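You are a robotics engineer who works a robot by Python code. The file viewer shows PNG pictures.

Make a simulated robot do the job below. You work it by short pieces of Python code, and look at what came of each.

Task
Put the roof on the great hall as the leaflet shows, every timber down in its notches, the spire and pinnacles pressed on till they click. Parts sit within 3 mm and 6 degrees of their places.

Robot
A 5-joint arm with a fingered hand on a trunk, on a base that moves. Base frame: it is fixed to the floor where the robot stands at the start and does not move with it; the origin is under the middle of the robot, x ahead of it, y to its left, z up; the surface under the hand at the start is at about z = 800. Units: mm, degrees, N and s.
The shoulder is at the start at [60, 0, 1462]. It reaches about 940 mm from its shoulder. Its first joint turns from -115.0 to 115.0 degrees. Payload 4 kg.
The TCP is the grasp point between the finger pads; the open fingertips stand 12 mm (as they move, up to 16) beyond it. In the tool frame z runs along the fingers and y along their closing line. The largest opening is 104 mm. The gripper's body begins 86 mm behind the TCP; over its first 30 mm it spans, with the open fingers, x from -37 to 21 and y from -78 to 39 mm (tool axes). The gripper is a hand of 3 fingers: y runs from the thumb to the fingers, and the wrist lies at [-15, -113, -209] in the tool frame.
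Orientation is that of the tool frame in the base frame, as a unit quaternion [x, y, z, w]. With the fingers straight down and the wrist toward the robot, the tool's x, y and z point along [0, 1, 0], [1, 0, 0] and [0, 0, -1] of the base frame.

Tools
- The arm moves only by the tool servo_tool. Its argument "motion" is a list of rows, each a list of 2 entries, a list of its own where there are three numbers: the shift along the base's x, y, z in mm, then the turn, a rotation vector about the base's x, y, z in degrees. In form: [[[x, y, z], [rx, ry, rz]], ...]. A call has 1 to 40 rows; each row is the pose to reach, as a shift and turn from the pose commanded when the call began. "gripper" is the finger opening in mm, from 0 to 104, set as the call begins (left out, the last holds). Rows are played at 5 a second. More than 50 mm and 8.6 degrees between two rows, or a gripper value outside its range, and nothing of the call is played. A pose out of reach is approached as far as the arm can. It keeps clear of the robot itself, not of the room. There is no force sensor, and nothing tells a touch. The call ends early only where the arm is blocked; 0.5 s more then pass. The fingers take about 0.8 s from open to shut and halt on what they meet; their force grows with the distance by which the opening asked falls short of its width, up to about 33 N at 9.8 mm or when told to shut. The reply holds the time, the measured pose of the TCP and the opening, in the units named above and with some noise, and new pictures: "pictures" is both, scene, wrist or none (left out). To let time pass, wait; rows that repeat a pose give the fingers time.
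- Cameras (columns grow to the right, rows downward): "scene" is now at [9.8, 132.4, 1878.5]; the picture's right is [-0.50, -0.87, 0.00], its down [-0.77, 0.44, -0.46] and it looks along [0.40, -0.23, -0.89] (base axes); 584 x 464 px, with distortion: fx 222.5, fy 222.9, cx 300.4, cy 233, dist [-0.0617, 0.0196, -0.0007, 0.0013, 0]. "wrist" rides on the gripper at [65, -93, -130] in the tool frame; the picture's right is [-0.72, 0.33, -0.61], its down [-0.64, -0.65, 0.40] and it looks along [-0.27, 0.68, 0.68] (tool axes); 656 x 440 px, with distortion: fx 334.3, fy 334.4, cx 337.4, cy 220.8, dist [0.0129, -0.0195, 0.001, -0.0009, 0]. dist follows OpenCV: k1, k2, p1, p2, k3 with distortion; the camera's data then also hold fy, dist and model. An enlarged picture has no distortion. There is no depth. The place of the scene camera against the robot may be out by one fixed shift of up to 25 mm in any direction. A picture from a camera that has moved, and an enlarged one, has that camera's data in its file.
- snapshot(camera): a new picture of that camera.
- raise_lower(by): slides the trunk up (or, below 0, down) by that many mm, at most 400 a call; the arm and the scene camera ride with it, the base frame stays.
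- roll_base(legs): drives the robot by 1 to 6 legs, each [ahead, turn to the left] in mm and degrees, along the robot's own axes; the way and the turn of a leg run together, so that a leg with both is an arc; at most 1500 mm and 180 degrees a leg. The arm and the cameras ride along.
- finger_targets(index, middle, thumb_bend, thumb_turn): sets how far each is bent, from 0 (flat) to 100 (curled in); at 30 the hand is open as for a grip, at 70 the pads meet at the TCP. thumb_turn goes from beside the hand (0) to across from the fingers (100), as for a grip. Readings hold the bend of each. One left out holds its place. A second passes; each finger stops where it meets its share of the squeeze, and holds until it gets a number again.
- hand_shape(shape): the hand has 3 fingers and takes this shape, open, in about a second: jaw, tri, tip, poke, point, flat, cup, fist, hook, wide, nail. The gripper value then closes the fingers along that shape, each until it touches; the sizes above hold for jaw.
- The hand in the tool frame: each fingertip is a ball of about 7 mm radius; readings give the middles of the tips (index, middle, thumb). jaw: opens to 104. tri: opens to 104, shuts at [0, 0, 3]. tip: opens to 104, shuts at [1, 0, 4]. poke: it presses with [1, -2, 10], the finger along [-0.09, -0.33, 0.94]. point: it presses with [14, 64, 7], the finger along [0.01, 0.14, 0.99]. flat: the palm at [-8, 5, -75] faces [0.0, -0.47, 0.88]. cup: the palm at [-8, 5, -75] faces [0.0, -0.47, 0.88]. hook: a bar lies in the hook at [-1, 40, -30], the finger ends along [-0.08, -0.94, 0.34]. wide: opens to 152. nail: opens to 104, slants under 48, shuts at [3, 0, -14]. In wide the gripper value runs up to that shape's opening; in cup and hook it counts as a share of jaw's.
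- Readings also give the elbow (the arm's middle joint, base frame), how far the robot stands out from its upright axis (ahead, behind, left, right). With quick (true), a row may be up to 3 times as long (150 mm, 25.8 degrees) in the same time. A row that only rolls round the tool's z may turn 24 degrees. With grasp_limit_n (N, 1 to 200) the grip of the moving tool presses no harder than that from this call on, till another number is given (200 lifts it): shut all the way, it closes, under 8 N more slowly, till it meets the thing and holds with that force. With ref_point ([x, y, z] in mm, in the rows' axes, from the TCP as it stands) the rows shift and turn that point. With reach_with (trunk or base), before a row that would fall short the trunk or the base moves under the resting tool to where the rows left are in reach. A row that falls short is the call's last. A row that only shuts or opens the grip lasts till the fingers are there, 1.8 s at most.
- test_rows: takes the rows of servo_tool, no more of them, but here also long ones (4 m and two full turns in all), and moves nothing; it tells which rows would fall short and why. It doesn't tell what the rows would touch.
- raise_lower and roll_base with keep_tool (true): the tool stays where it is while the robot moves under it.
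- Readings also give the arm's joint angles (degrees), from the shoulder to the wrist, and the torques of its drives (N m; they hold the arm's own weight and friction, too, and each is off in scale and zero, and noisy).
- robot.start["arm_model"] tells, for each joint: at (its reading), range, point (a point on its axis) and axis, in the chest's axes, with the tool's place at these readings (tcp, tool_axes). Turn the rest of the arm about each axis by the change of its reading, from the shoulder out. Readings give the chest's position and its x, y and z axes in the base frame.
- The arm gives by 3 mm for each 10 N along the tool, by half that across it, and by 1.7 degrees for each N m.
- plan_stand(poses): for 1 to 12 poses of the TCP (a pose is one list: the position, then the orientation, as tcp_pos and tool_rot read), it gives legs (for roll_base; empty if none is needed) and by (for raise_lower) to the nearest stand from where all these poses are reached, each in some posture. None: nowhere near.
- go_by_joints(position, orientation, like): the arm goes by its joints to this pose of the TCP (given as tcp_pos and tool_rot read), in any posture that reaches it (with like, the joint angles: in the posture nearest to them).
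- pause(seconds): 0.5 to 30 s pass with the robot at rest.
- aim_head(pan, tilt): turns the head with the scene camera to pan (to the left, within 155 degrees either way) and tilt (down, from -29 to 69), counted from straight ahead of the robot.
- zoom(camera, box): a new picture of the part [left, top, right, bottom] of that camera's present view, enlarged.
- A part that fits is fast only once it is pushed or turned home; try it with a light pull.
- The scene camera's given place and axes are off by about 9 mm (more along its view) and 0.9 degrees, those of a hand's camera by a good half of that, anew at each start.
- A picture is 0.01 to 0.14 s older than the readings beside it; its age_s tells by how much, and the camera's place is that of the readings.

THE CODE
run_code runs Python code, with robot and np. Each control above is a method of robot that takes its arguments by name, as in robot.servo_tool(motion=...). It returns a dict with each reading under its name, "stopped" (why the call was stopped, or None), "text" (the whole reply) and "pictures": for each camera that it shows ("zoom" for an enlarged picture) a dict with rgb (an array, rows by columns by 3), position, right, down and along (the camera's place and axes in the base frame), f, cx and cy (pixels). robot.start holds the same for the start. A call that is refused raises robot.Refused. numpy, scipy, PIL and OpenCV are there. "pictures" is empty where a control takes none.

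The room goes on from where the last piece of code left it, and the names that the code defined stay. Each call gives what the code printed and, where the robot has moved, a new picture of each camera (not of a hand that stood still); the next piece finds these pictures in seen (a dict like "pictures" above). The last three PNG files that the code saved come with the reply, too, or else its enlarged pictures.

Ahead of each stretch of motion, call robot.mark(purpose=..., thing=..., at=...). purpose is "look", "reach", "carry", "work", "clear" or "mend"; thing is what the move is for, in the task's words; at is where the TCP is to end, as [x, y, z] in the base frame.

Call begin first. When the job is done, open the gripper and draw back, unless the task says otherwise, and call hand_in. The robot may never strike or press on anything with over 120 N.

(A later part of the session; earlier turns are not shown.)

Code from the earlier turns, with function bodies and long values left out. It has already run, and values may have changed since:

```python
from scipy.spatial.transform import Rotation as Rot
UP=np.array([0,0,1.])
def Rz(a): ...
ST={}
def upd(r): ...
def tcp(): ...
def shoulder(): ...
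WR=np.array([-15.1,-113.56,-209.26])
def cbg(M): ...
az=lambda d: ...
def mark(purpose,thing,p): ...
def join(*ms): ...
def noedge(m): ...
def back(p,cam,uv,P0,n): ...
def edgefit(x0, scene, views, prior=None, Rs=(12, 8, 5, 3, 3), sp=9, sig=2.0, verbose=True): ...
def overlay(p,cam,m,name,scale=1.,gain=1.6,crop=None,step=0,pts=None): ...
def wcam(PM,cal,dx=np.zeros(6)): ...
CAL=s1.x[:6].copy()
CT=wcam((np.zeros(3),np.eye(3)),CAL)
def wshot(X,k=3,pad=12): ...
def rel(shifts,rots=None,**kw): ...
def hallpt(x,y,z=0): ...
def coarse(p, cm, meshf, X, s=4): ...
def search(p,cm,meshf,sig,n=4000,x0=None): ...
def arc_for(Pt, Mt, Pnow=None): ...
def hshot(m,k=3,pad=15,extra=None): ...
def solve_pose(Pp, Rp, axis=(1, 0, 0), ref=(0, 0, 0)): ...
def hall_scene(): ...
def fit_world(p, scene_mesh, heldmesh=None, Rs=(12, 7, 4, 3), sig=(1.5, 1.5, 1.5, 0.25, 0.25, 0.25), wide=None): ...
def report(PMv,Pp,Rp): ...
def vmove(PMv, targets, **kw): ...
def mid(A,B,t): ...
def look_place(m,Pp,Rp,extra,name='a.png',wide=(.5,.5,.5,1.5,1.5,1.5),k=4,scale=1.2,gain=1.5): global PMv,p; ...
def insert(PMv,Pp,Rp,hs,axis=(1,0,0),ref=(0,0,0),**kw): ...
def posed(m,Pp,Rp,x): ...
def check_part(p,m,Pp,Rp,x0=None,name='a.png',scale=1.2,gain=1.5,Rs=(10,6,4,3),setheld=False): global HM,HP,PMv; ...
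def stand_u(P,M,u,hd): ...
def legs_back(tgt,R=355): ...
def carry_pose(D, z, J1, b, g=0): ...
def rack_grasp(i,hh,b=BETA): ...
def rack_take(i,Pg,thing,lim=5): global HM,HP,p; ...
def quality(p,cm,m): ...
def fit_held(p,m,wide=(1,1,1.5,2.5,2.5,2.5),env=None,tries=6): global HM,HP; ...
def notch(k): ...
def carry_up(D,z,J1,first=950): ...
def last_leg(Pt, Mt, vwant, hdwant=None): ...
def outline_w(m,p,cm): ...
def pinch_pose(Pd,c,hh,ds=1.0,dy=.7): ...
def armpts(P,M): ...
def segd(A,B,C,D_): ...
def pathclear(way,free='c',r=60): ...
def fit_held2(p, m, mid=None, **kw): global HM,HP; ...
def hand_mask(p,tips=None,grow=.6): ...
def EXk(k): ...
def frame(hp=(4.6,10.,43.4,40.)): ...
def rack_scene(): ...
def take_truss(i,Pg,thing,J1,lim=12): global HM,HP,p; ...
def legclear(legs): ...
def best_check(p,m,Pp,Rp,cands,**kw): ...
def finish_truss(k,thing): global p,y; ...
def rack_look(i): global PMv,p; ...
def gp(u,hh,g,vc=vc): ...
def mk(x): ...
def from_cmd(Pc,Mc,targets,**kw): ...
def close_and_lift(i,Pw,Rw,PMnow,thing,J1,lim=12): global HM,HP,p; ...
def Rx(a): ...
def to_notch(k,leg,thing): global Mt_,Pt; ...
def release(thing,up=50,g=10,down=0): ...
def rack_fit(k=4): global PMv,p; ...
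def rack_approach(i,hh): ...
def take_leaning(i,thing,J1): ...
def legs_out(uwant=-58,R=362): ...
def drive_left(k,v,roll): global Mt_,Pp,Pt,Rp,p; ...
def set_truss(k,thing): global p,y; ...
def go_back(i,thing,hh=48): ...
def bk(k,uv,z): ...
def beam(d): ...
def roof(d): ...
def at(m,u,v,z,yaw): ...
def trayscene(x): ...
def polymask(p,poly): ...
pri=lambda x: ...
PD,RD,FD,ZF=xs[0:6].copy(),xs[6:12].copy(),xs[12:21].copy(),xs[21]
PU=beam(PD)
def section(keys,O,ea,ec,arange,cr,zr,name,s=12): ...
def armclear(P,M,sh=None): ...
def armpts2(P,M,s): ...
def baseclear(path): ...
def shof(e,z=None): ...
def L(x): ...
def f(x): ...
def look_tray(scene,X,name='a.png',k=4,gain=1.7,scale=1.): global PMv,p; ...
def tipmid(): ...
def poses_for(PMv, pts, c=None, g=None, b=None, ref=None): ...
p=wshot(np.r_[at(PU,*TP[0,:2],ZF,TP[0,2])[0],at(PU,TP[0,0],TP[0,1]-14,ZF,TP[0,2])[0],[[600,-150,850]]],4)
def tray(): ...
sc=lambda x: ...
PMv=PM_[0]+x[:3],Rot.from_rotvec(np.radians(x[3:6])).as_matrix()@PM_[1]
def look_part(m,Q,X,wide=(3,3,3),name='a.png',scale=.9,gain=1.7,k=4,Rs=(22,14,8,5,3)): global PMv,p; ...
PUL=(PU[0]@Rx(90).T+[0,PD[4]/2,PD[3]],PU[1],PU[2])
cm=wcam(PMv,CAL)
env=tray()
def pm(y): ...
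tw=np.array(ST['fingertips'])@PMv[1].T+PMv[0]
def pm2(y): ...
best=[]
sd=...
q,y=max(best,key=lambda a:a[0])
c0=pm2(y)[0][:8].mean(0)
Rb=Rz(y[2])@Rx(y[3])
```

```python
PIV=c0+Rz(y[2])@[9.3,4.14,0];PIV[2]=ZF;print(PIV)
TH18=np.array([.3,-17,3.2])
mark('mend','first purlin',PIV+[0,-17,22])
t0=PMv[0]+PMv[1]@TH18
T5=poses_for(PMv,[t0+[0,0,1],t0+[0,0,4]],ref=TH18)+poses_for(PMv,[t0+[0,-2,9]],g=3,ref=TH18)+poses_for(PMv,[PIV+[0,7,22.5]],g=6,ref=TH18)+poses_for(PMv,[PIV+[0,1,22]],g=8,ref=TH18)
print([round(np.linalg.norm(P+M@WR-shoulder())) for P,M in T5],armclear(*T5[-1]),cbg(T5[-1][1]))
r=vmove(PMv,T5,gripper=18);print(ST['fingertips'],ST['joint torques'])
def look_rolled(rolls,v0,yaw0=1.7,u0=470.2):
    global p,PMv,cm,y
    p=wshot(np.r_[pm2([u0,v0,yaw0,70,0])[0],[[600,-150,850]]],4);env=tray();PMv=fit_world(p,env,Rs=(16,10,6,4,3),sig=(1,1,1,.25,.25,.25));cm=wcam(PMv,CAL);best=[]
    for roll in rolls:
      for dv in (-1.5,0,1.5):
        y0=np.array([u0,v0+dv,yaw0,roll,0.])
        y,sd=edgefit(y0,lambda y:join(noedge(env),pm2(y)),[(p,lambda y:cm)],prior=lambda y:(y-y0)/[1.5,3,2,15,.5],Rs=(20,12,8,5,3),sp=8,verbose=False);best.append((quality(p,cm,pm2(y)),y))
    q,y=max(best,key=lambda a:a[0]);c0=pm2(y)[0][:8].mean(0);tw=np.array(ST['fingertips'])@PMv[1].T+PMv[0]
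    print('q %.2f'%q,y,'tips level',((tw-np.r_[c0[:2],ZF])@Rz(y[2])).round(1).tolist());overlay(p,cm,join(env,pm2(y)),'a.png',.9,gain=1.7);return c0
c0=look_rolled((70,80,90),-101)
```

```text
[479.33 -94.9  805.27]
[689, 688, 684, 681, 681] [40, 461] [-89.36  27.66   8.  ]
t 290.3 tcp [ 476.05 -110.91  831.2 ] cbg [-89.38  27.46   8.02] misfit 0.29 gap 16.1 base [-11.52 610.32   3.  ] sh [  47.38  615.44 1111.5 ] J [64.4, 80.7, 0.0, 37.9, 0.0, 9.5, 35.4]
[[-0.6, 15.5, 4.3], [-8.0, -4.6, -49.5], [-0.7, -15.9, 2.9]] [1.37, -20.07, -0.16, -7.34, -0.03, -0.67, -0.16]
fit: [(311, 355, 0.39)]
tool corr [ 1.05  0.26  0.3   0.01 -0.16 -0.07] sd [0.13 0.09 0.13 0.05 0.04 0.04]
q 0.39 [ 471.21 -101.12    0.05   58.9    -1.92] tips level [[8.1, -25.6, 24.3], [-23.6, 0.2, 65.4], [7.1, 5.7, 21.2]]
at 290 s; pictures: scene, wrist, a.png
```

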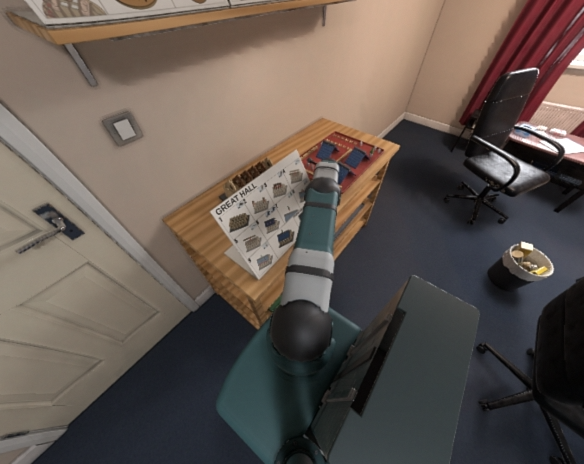

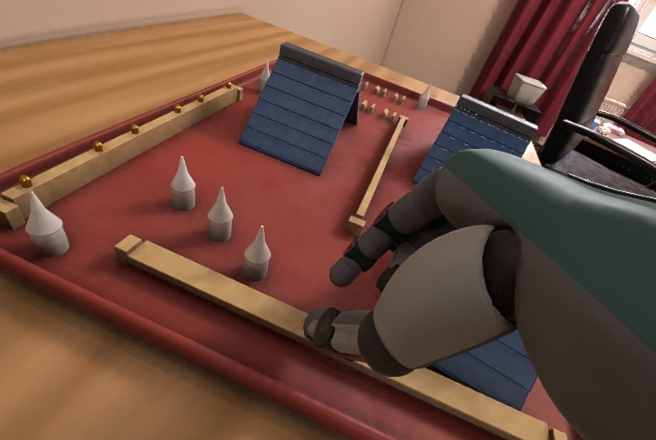

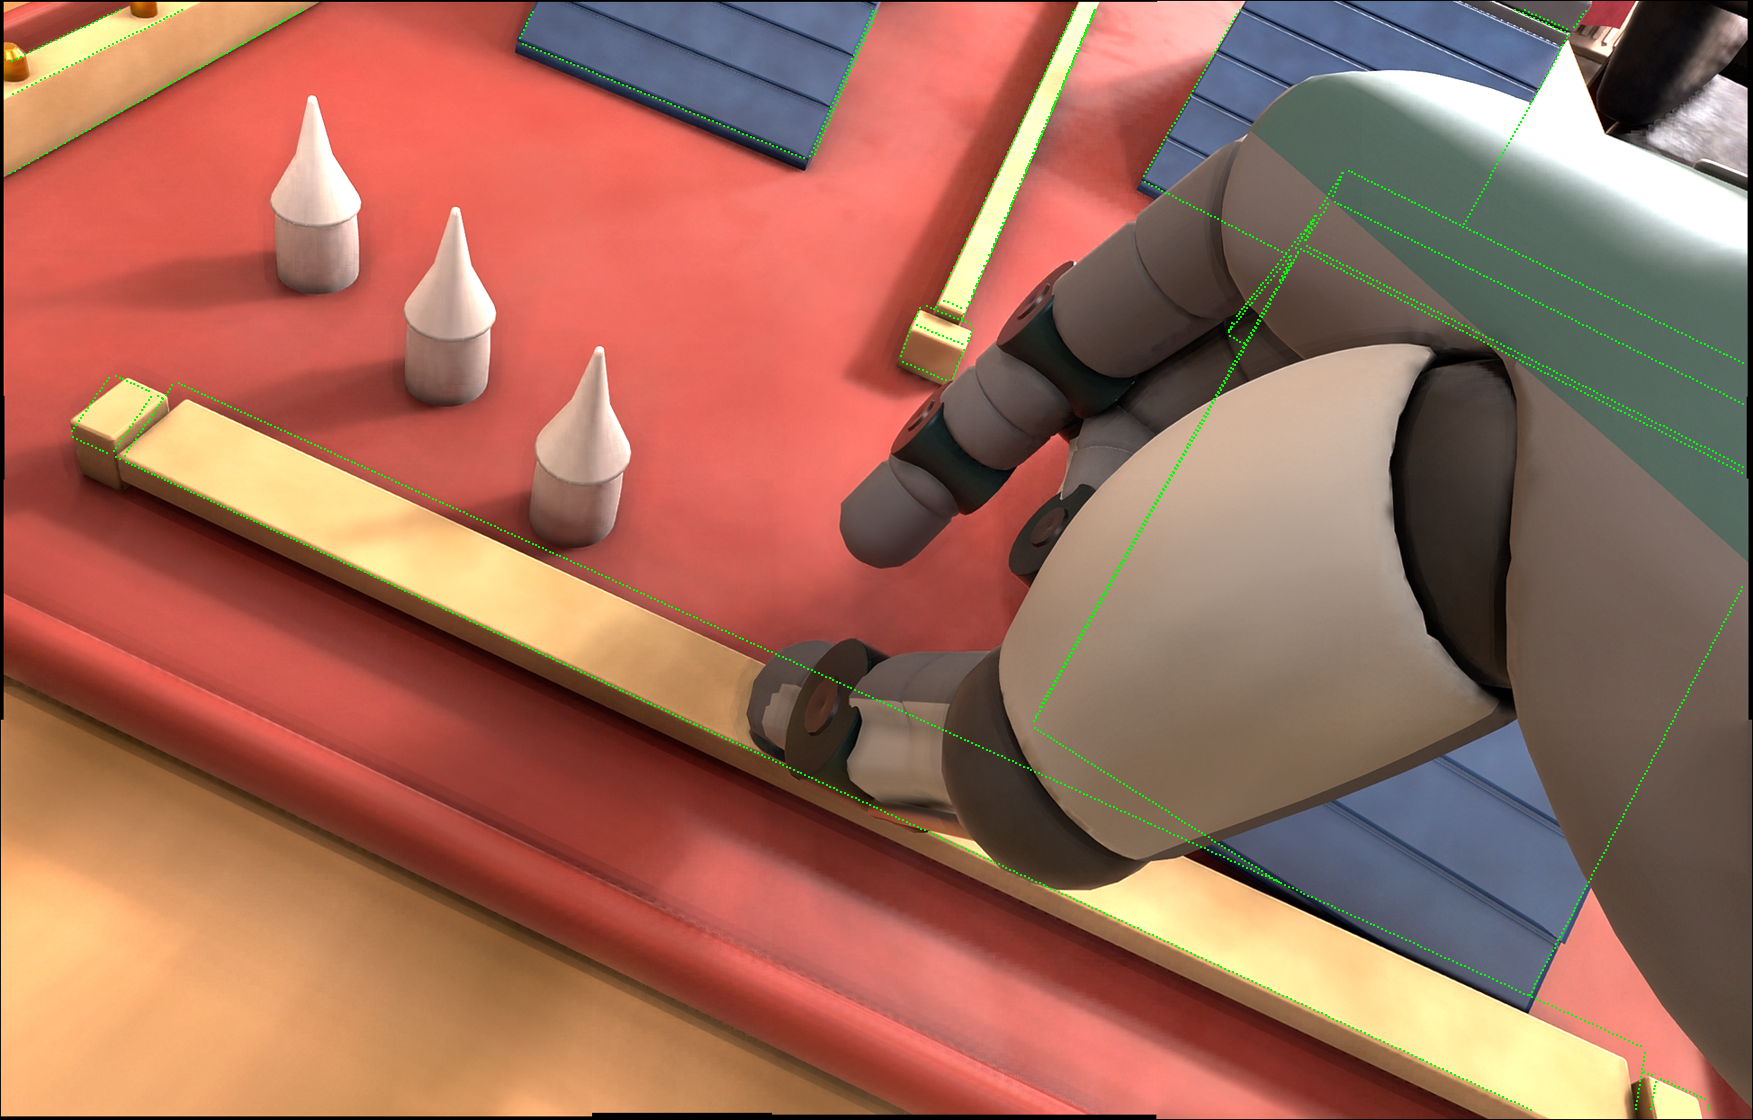

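```python
C=back(p,cm,np.array([[122,451],[185,400],[1626,1058]])/.9,[0,0,ZF+8.75],UP);print(C)
yaw=az(C[1]-C[2]);cc=(C[1]+C[2])/2+Rz(yaw)@[0,6.675,0];y0=np.array([cc[0],cc[1],yaw,90,0.]);print(y0)
y,sd=edgefit(y0,lambda y:join(noedge(env),pm2(y)),[(p,lambda y:cm)],prior=lambda y:(y-y0)/[1.5,3,2,5,.3],Rs=(8,5,3,3),sp=8);print(quality(p,cm,pm2(y)),y)
c0=pm2(y)[0][:8].mean(0);tw=np.array(ST['fingertips'])@PMv[1].T+PMv[0];print(((tw-np.r_[c0[:2],ZF])@Rz(y[2])).round(1));overlay(p,cm,join(env,pm2(y)),'a.png',.9,gain=1.7)
```

```text
[[ 585.54  -93.18  814.02]
 [ 585.57 -105.56  814.02]
 [ 356.12 -105.33  814.02]]
[470.85 -98.77  -0.06  90.     0.  ]
fit: [(585, 590, 0.53)]
0.8139535103492495 [470.63 -98.88  -0.14  90.64  -0.2 ]
[[  8.8 -27.8  24.3]
 [-23.   -2.1  65.4]
 [  7.7   3.5  21.2]]
at 290 s; pictures: a.png
```

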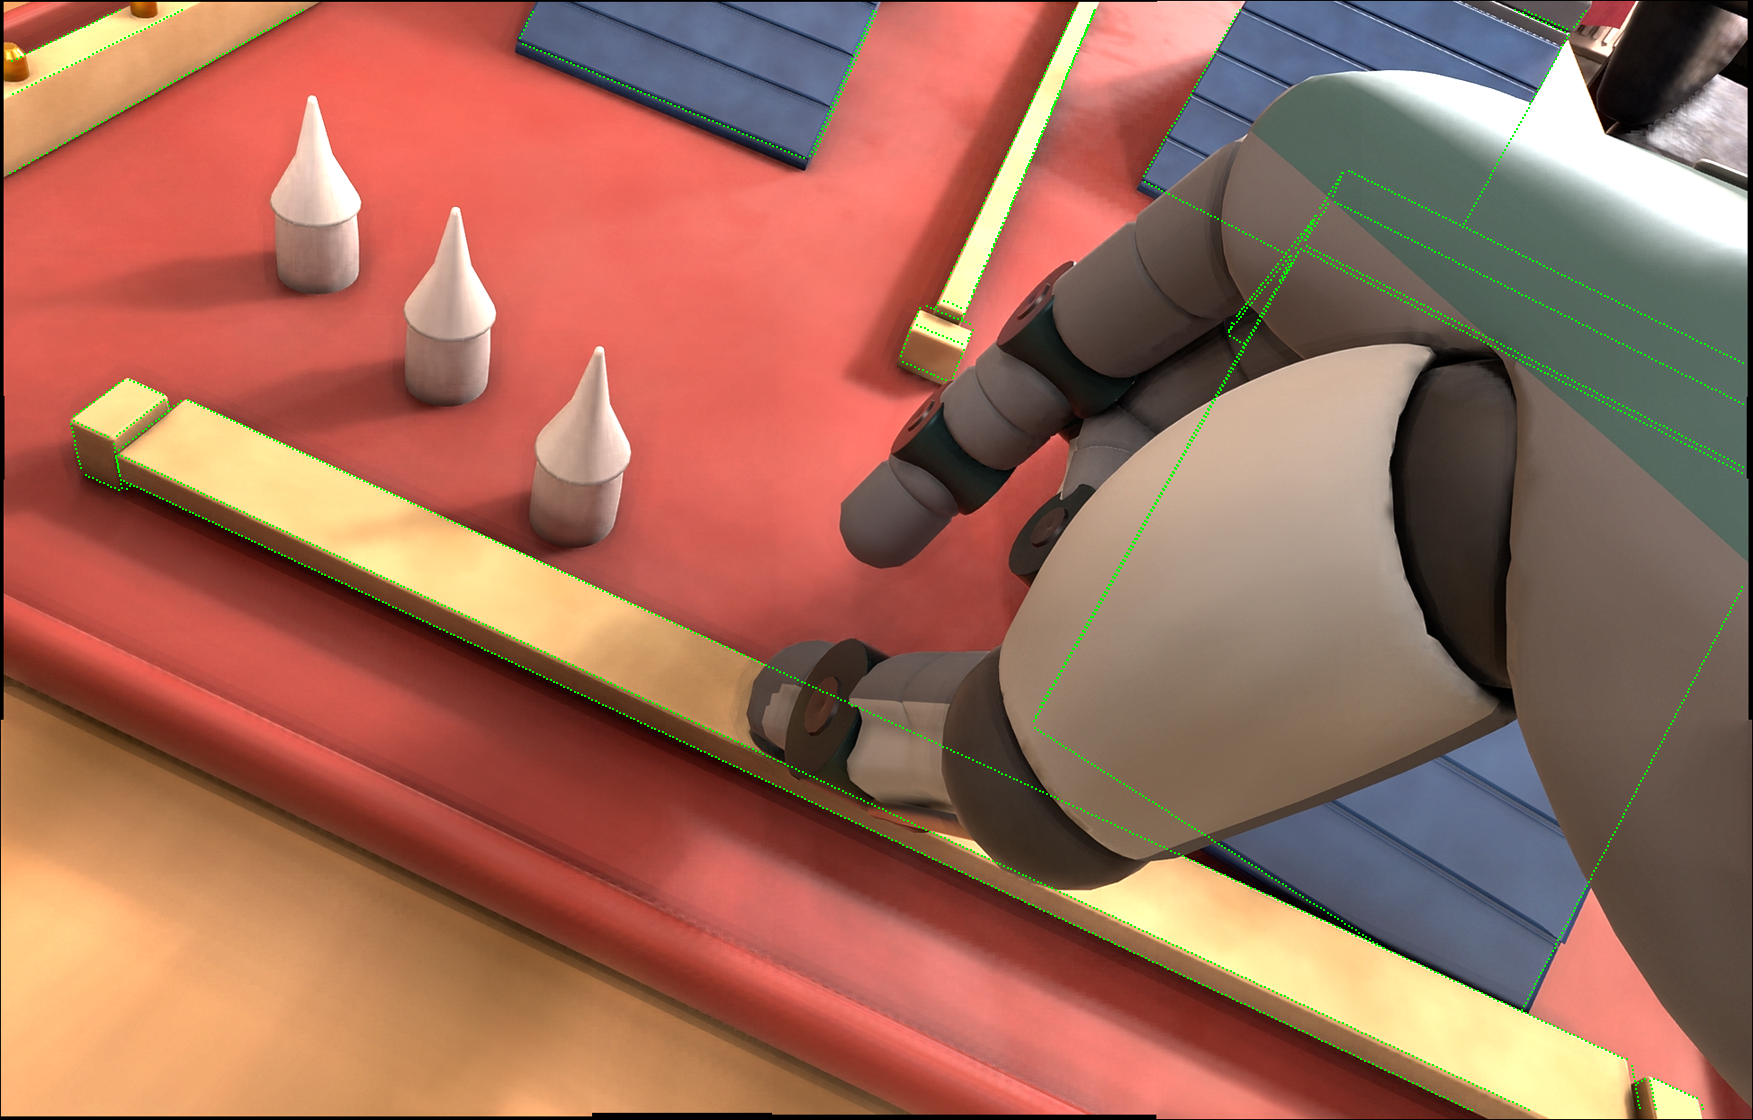

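```python
PIV=np.r_[c0[:2],ZF]+Rz(y[2])@[6,6.675,0];THn=np.array(ST['fingertips'][2])
T6=poses_for(PMv,[PIV+[0,a,h] for a,h in [(-.5,18),(-.5,14.6),(0,14.3),(1.5,14.2),(3.3,14.1),(5.5,13.9),(8.1,13.5),(11,13.6),(14,15.2),(16.5,18),(17,20)]],ref=THn)
print(armclear(*T6[-1]));r=vmove(PMv,T6);print(ST['fingertips'],ST['joint torques'])
Q1=look_part(PU,np.array([470.6,-86.4,ZF,-.1]),[[600,-150,850]],Rs=(30,20,12,8,5,3))
```

```text
[30, 459]
t 293.0 tcp [474.73 -91.56 830.2 ] cbg [-89.25  27.96   8.23] misfit 0.18 gap 15.7 base [-11.52 610.32   3.  ] sh [  47.38  615.44 1111.5 ] J [63.8, 75.7, 0.0, 48.9, 0.0, 3.2, 35.9]
[[0.8, 16.9, 4.6], [-8.8, -4.5, -47.0], [0.0, -17.5, 2.9]] [1.5, -20.01, -0.14, -7.52, -0.02, -0.53, -0.23]
fit: [(875, 935, 0.39)]
corr [ 1.39  0.24 -0.45  0.   -0.04 -0.11 -0.41 -3.06  0.  ]
part [470.19 -89.46 805.27  -0.1 ] tips in part [[9.6, -19.0, 22.9], [-23.5, 7.6, 60.5], [7.6, 15.2, 19.1]] [-89.3   27.96   8.2 ]
at 293 s; pictures: scene, wrist, a.png
```

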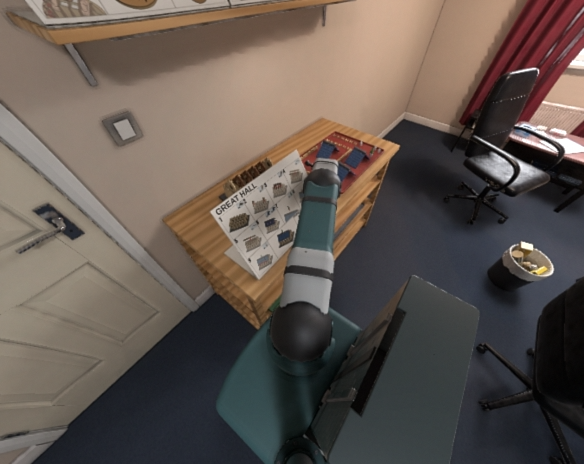

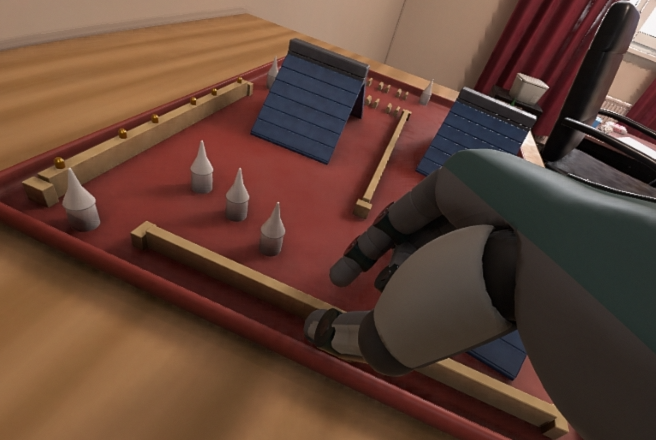

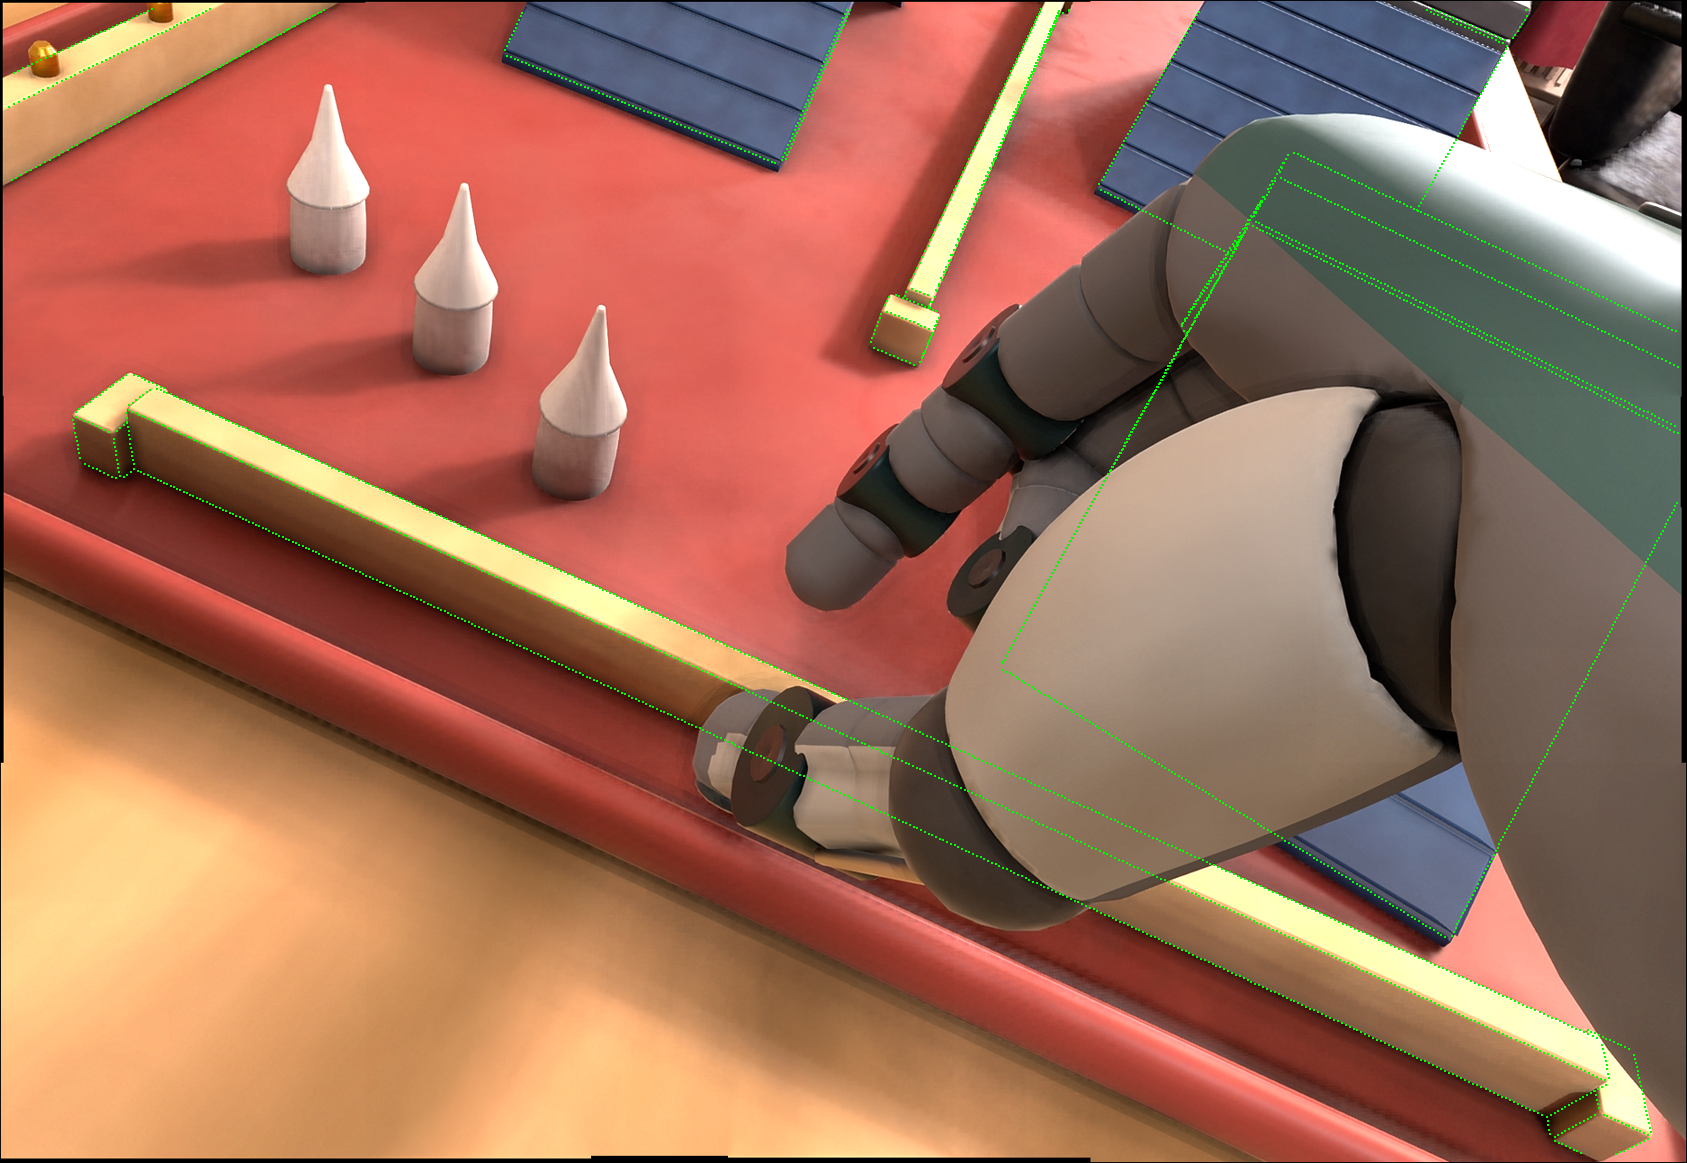

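```python
mark('reach','first purlin',[478,-90,817])
G=Q1[:3]+Rz(Q1[3])@[7.5,-.5,0];MID=np.array([0,-.4,3.5])
T7=poses_for(PMv,[G+[0,-1,23]],g=6,ref=MID)+poses_for(PMv,[G+[0,0,23],G+[0,0,22],G+[0,0,20]],c=-90.1,g=2.5,ref=MID)
r=vmove(PMv,T7,gripper=8.5);print(ST['fingertips'],ST['joint torques'])
Q1=look_part(PU,Q1,[[600,-150,850]],Rs=(12,8,5,3),wide=(.5,.5,.5))
```

```text
t 294.0 tcp [474.11 -88.93 828.3 ] cbg [-89.91  25.76   2.39] misfit 0.00 gap 10.6 base [-11.52 610.32   3.  ] sh [  47.51  615.37 1111.49] J [63.8, 78.0, 0.0, 41.2, 0.0, 14.7, 37.2]
[[1.4, 12.2, 4.8], [-8.8, -4.5, -47.0], [0.0, -11.9, 2.4]] [1.22, -19.92, 0.01, -7.71, -0.03, -0.63, -0.22]
fit: [(784, 835, 0.27)]
corr [ 0.66 -0.49  1.05  0.17 -0.23 -0.06 -0.1   0.81  0.01]
part [470.08 -88.66 805.27  -0.09] tips in part [[9.1, -13.2, 21.3], [-22.8, 5.0, 62.7], [6.7, 10.9, 21.9]] [-89.89  26.02   2.15]
at 294 s; pictures: scene, wrist, a.png
```

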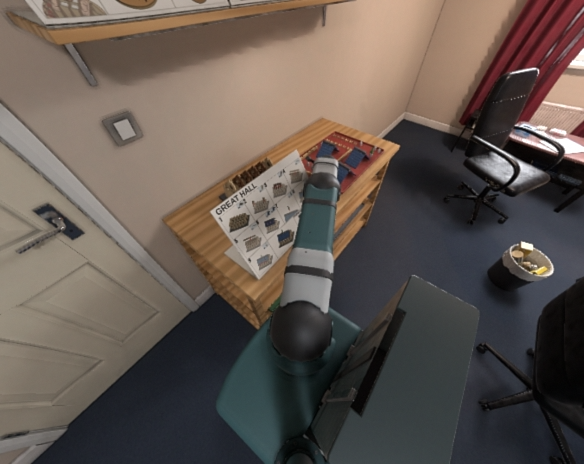

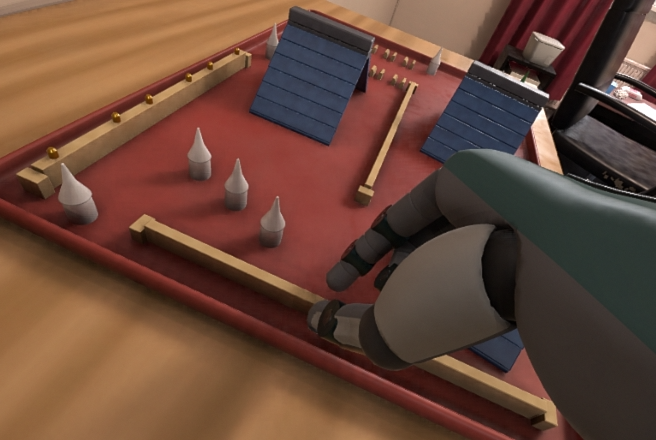

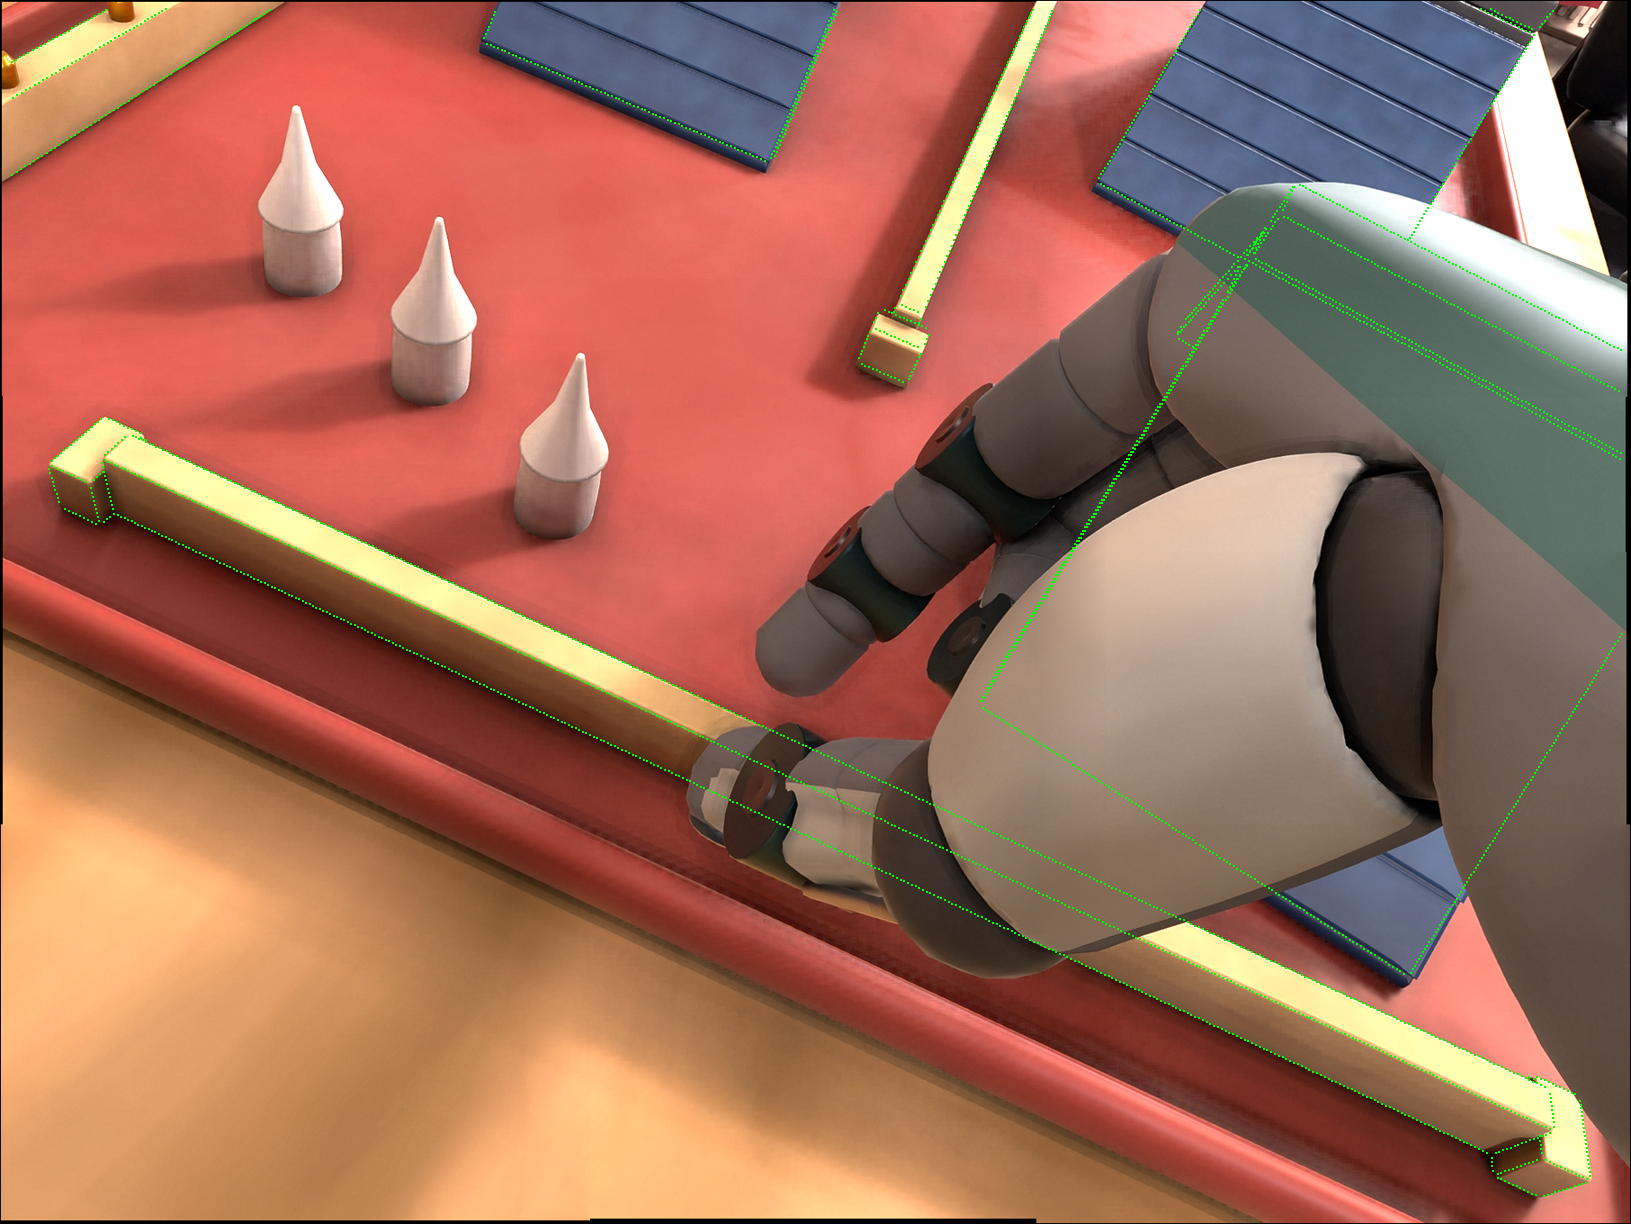

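```python
tm=PMv[0]+PMv[1]@MID
T8=poses_for(PMv,[tm+[0,.4,-h] for h in (4,8,11,12.5)],ref=MID);r=vmove(PMv,T8);print(ST['fingertips'],ST['joint torques'])
Q1=look_part(PU,Q1,[[600,-150,850]],Rs=(12,8,5,3),wide=(.5,.5,.5))
```

```text
t 295.0 tcp [475.74 -89.21 817.9 ] cbg [-89.82  25.88   2.51] misfit 0.07 gap 10.7 base [-11.52 610.32   3.  ] sh [  47.33  615.63 1111.61] J [63.8, 79.5, 0.0, 40.1, 0.0, 14.1, 37.1]
[[1.4, 12.2, 4.8], [-8.8, -4.5, -47.0], [1.8, -11.4, 2.6]] [1.14, -18.88, 0.0, -6.83, -0.01, -0.41, -0.22]
fit: [(859, 931, 0.36)]
corr [ 0.3  -0.08  0.61  0.27 -0.08 -0.14  0.24 -0.13 -0.  ]
part [470.33 -88.78 805.27  -0.09] tips in part [[9.0, -12.9, 9.9], [-22.8, 5.3, 51.4], [8.4, 10.8, 11.2]] [-89.97  25.91   2.16]
at 295 s; pictures: scene, wrist, a.png
```

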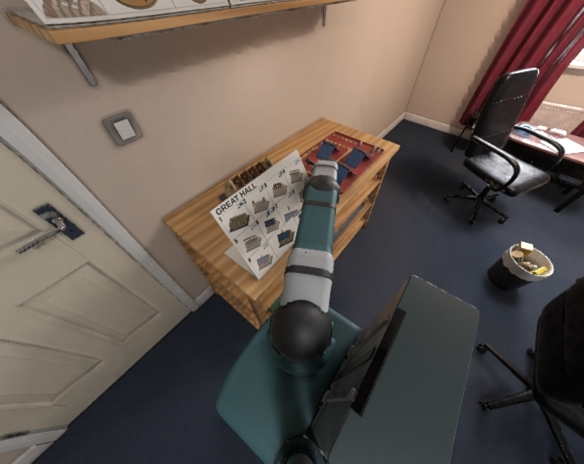

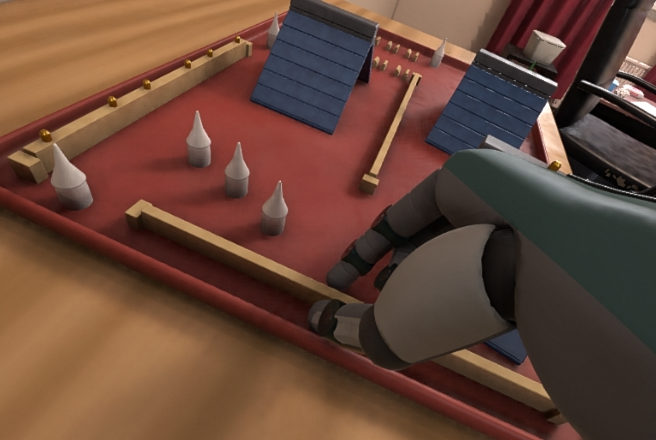

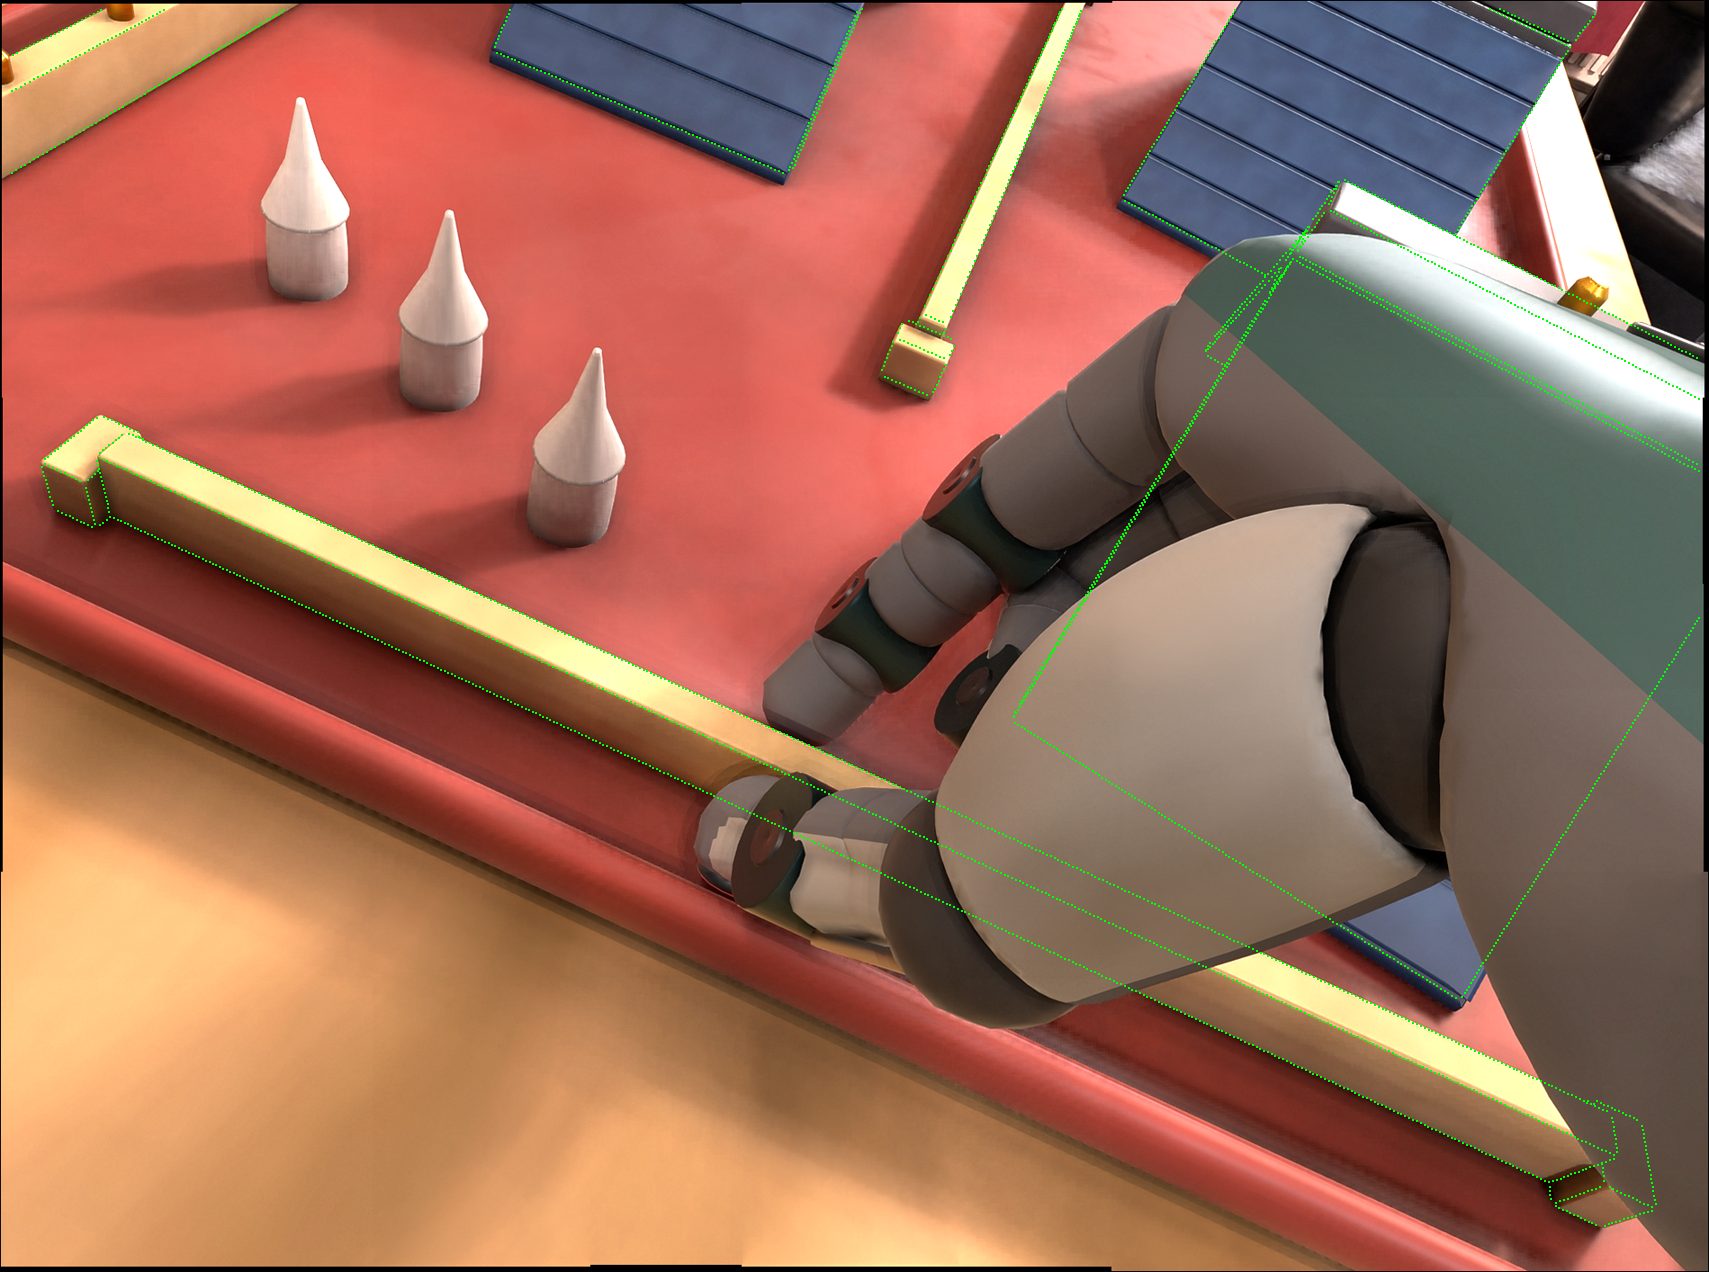

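```python
r=rel([[0,-1.2,-.3],[0,-2,-1.4]]);print(ST['fingertips'],ST['joint torques'])
Q1=look_part(PU,Q1,[[600,-150,850]],Rs=(12,8,5,3),wide=(.5,1,.5))
```

```text
t 295.7 tcp [473.24 -89.9  819.  ] cbg [-89.91  25.98   2.36] misfit 0.27 gap 8.8 base [-11.62 610.29   3.  ] sh [  45.7   615.91 1111.82] J [63.9, 80.1, 0.0, 38.9, 0.0, 14.8, 37.1]
[[1.4, 12.2, 4.8], [-8.8, -4.5, -47.0], [1.8, -11.4, 2.6]] [1.18, -17.48, -0.19, -5.27, -0.01, -0.09, -0.26]
fit: [(856, 932, 0.35)]
corr [ 1.21  0.03  0.27  0.12 -0.1  -0.17 -0.15 -0.48 -0.  ]
part [470.18 -89.26 805.27  -0.1 ] tips in part [[8.9, -13.7, 10.0], [-23.0, 4.6, 51.5], [8.2, 10.0, 11.3]] [-89.97  25.93   2.18]
at 296 s; pictures: scene, wrist, a.png
```

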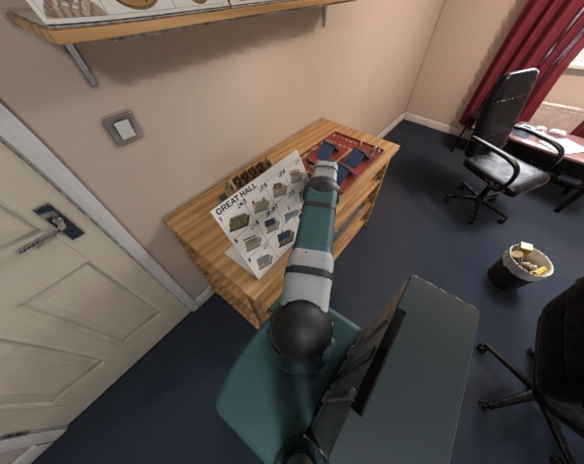

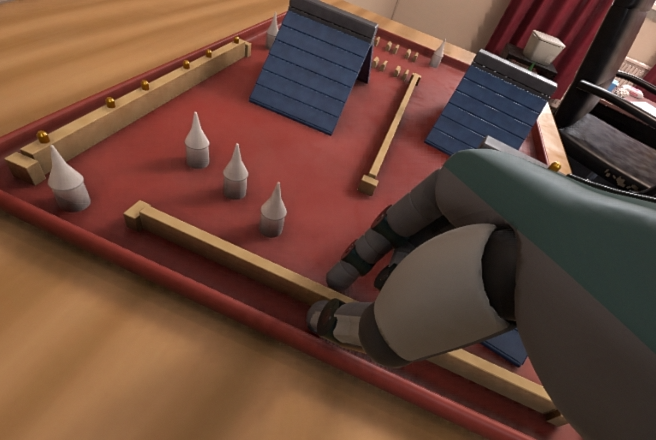

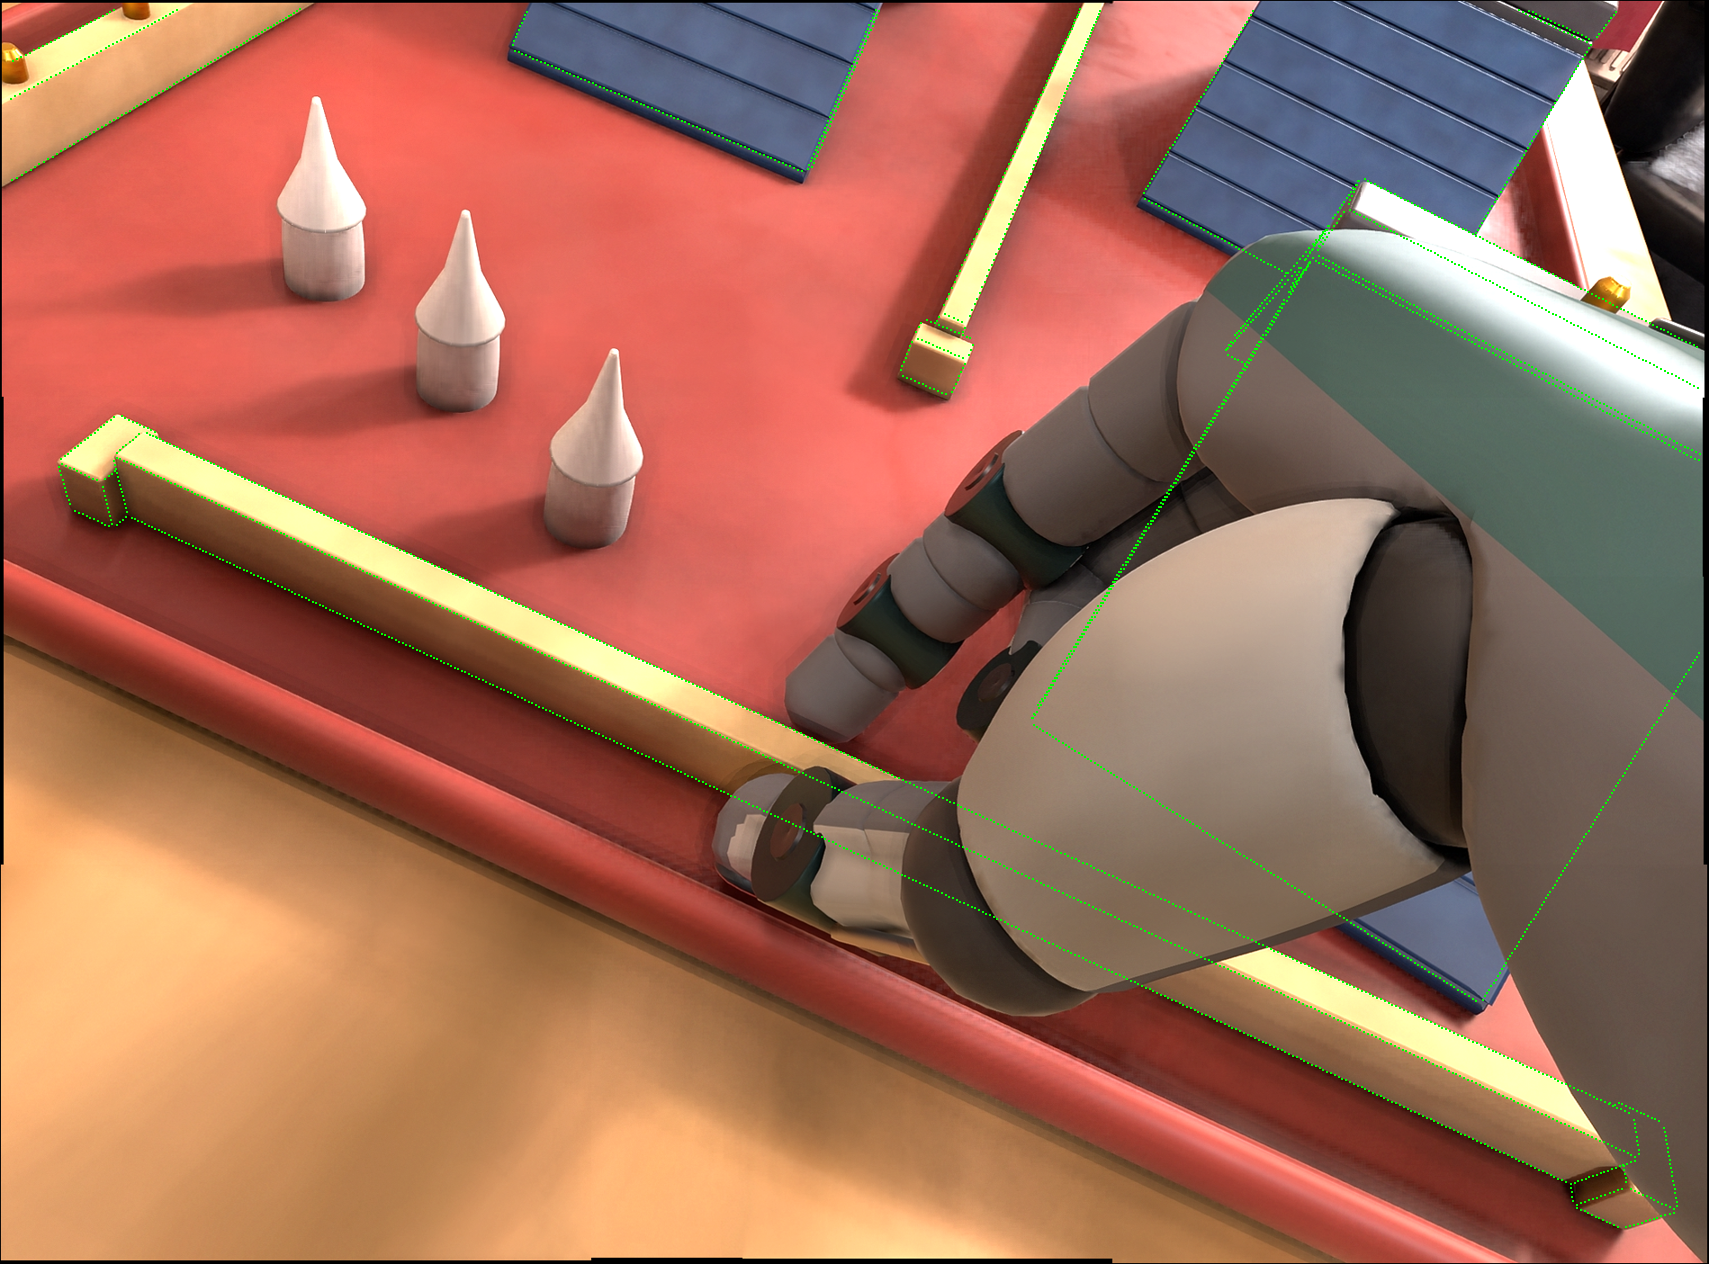

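```python
mark('carry','first purlin',hallpt(30,8,28))
Pw=Q1[:3].copy();Rw=Rz(Q1[3]);PM0=PMv
HP=PMv[1].T@(Pw-PMv[0]-[0,1,0]);HM=PMv[1].T@Rw
r=rel([[0,1.5,2.2]]*4+[[0,1.5,4],[0,1.5,9],[0,2,18],[0,3,27]],gripper=0,grasp_limit_n=12);print(ST['fingertips'],ST['joint torques'])
p=hshot(PU,4,pad=20);fit_held(p,PU,wide=(1,1,1.5,4,3,3));overlay(p,CT,(PU[0]@HM.T+HP,*PU[1:]),'a.png',.9,gain=1.7)
def held_angles(): 
    Rw=tcp()[1]@HM;return Rot.from_matrix(Rw).as_euler('ZYX',degrees=True).round(2)
print('part yaw,pitch,roll',held_angles())
```

```text
t 297.7 tcp [473.52 -86.81 843.  ] cbg [-89.96  26.01   2.58] misfit -0.04 gap 5.4 base [-11.52 610.32   3.  ] sh [  45.93  615.45 1112.7 ] J [63.8, 75.6, 0.0, 43.8, 0.0, 14.4, 37.2]
[[1.1, 8.2, 3.6], [-9.4, -2.7, -56.6], [-0.4, -9.2, 1.9]] [1.26, -19.8, 0.04, -7.63, -0.01, -0.48, -0.2]
in hand: q 0.89 change [-1.55 -0.24  1.62 -0.69 -0.92  5.08] sd [0.4  0.08 0.15 0.17 0.25 0.15] HP [-11.32   0.17   7.57] tips [[8.9, -8.6, 9.1], [-24.9, 6.6, 58.9], [8.3, 8.9, 9.5]]
part yaw,pitch,roll [ 5.01 -0.94 -1.13]
at 298 s; pictures: scene, wrist, a.png
```

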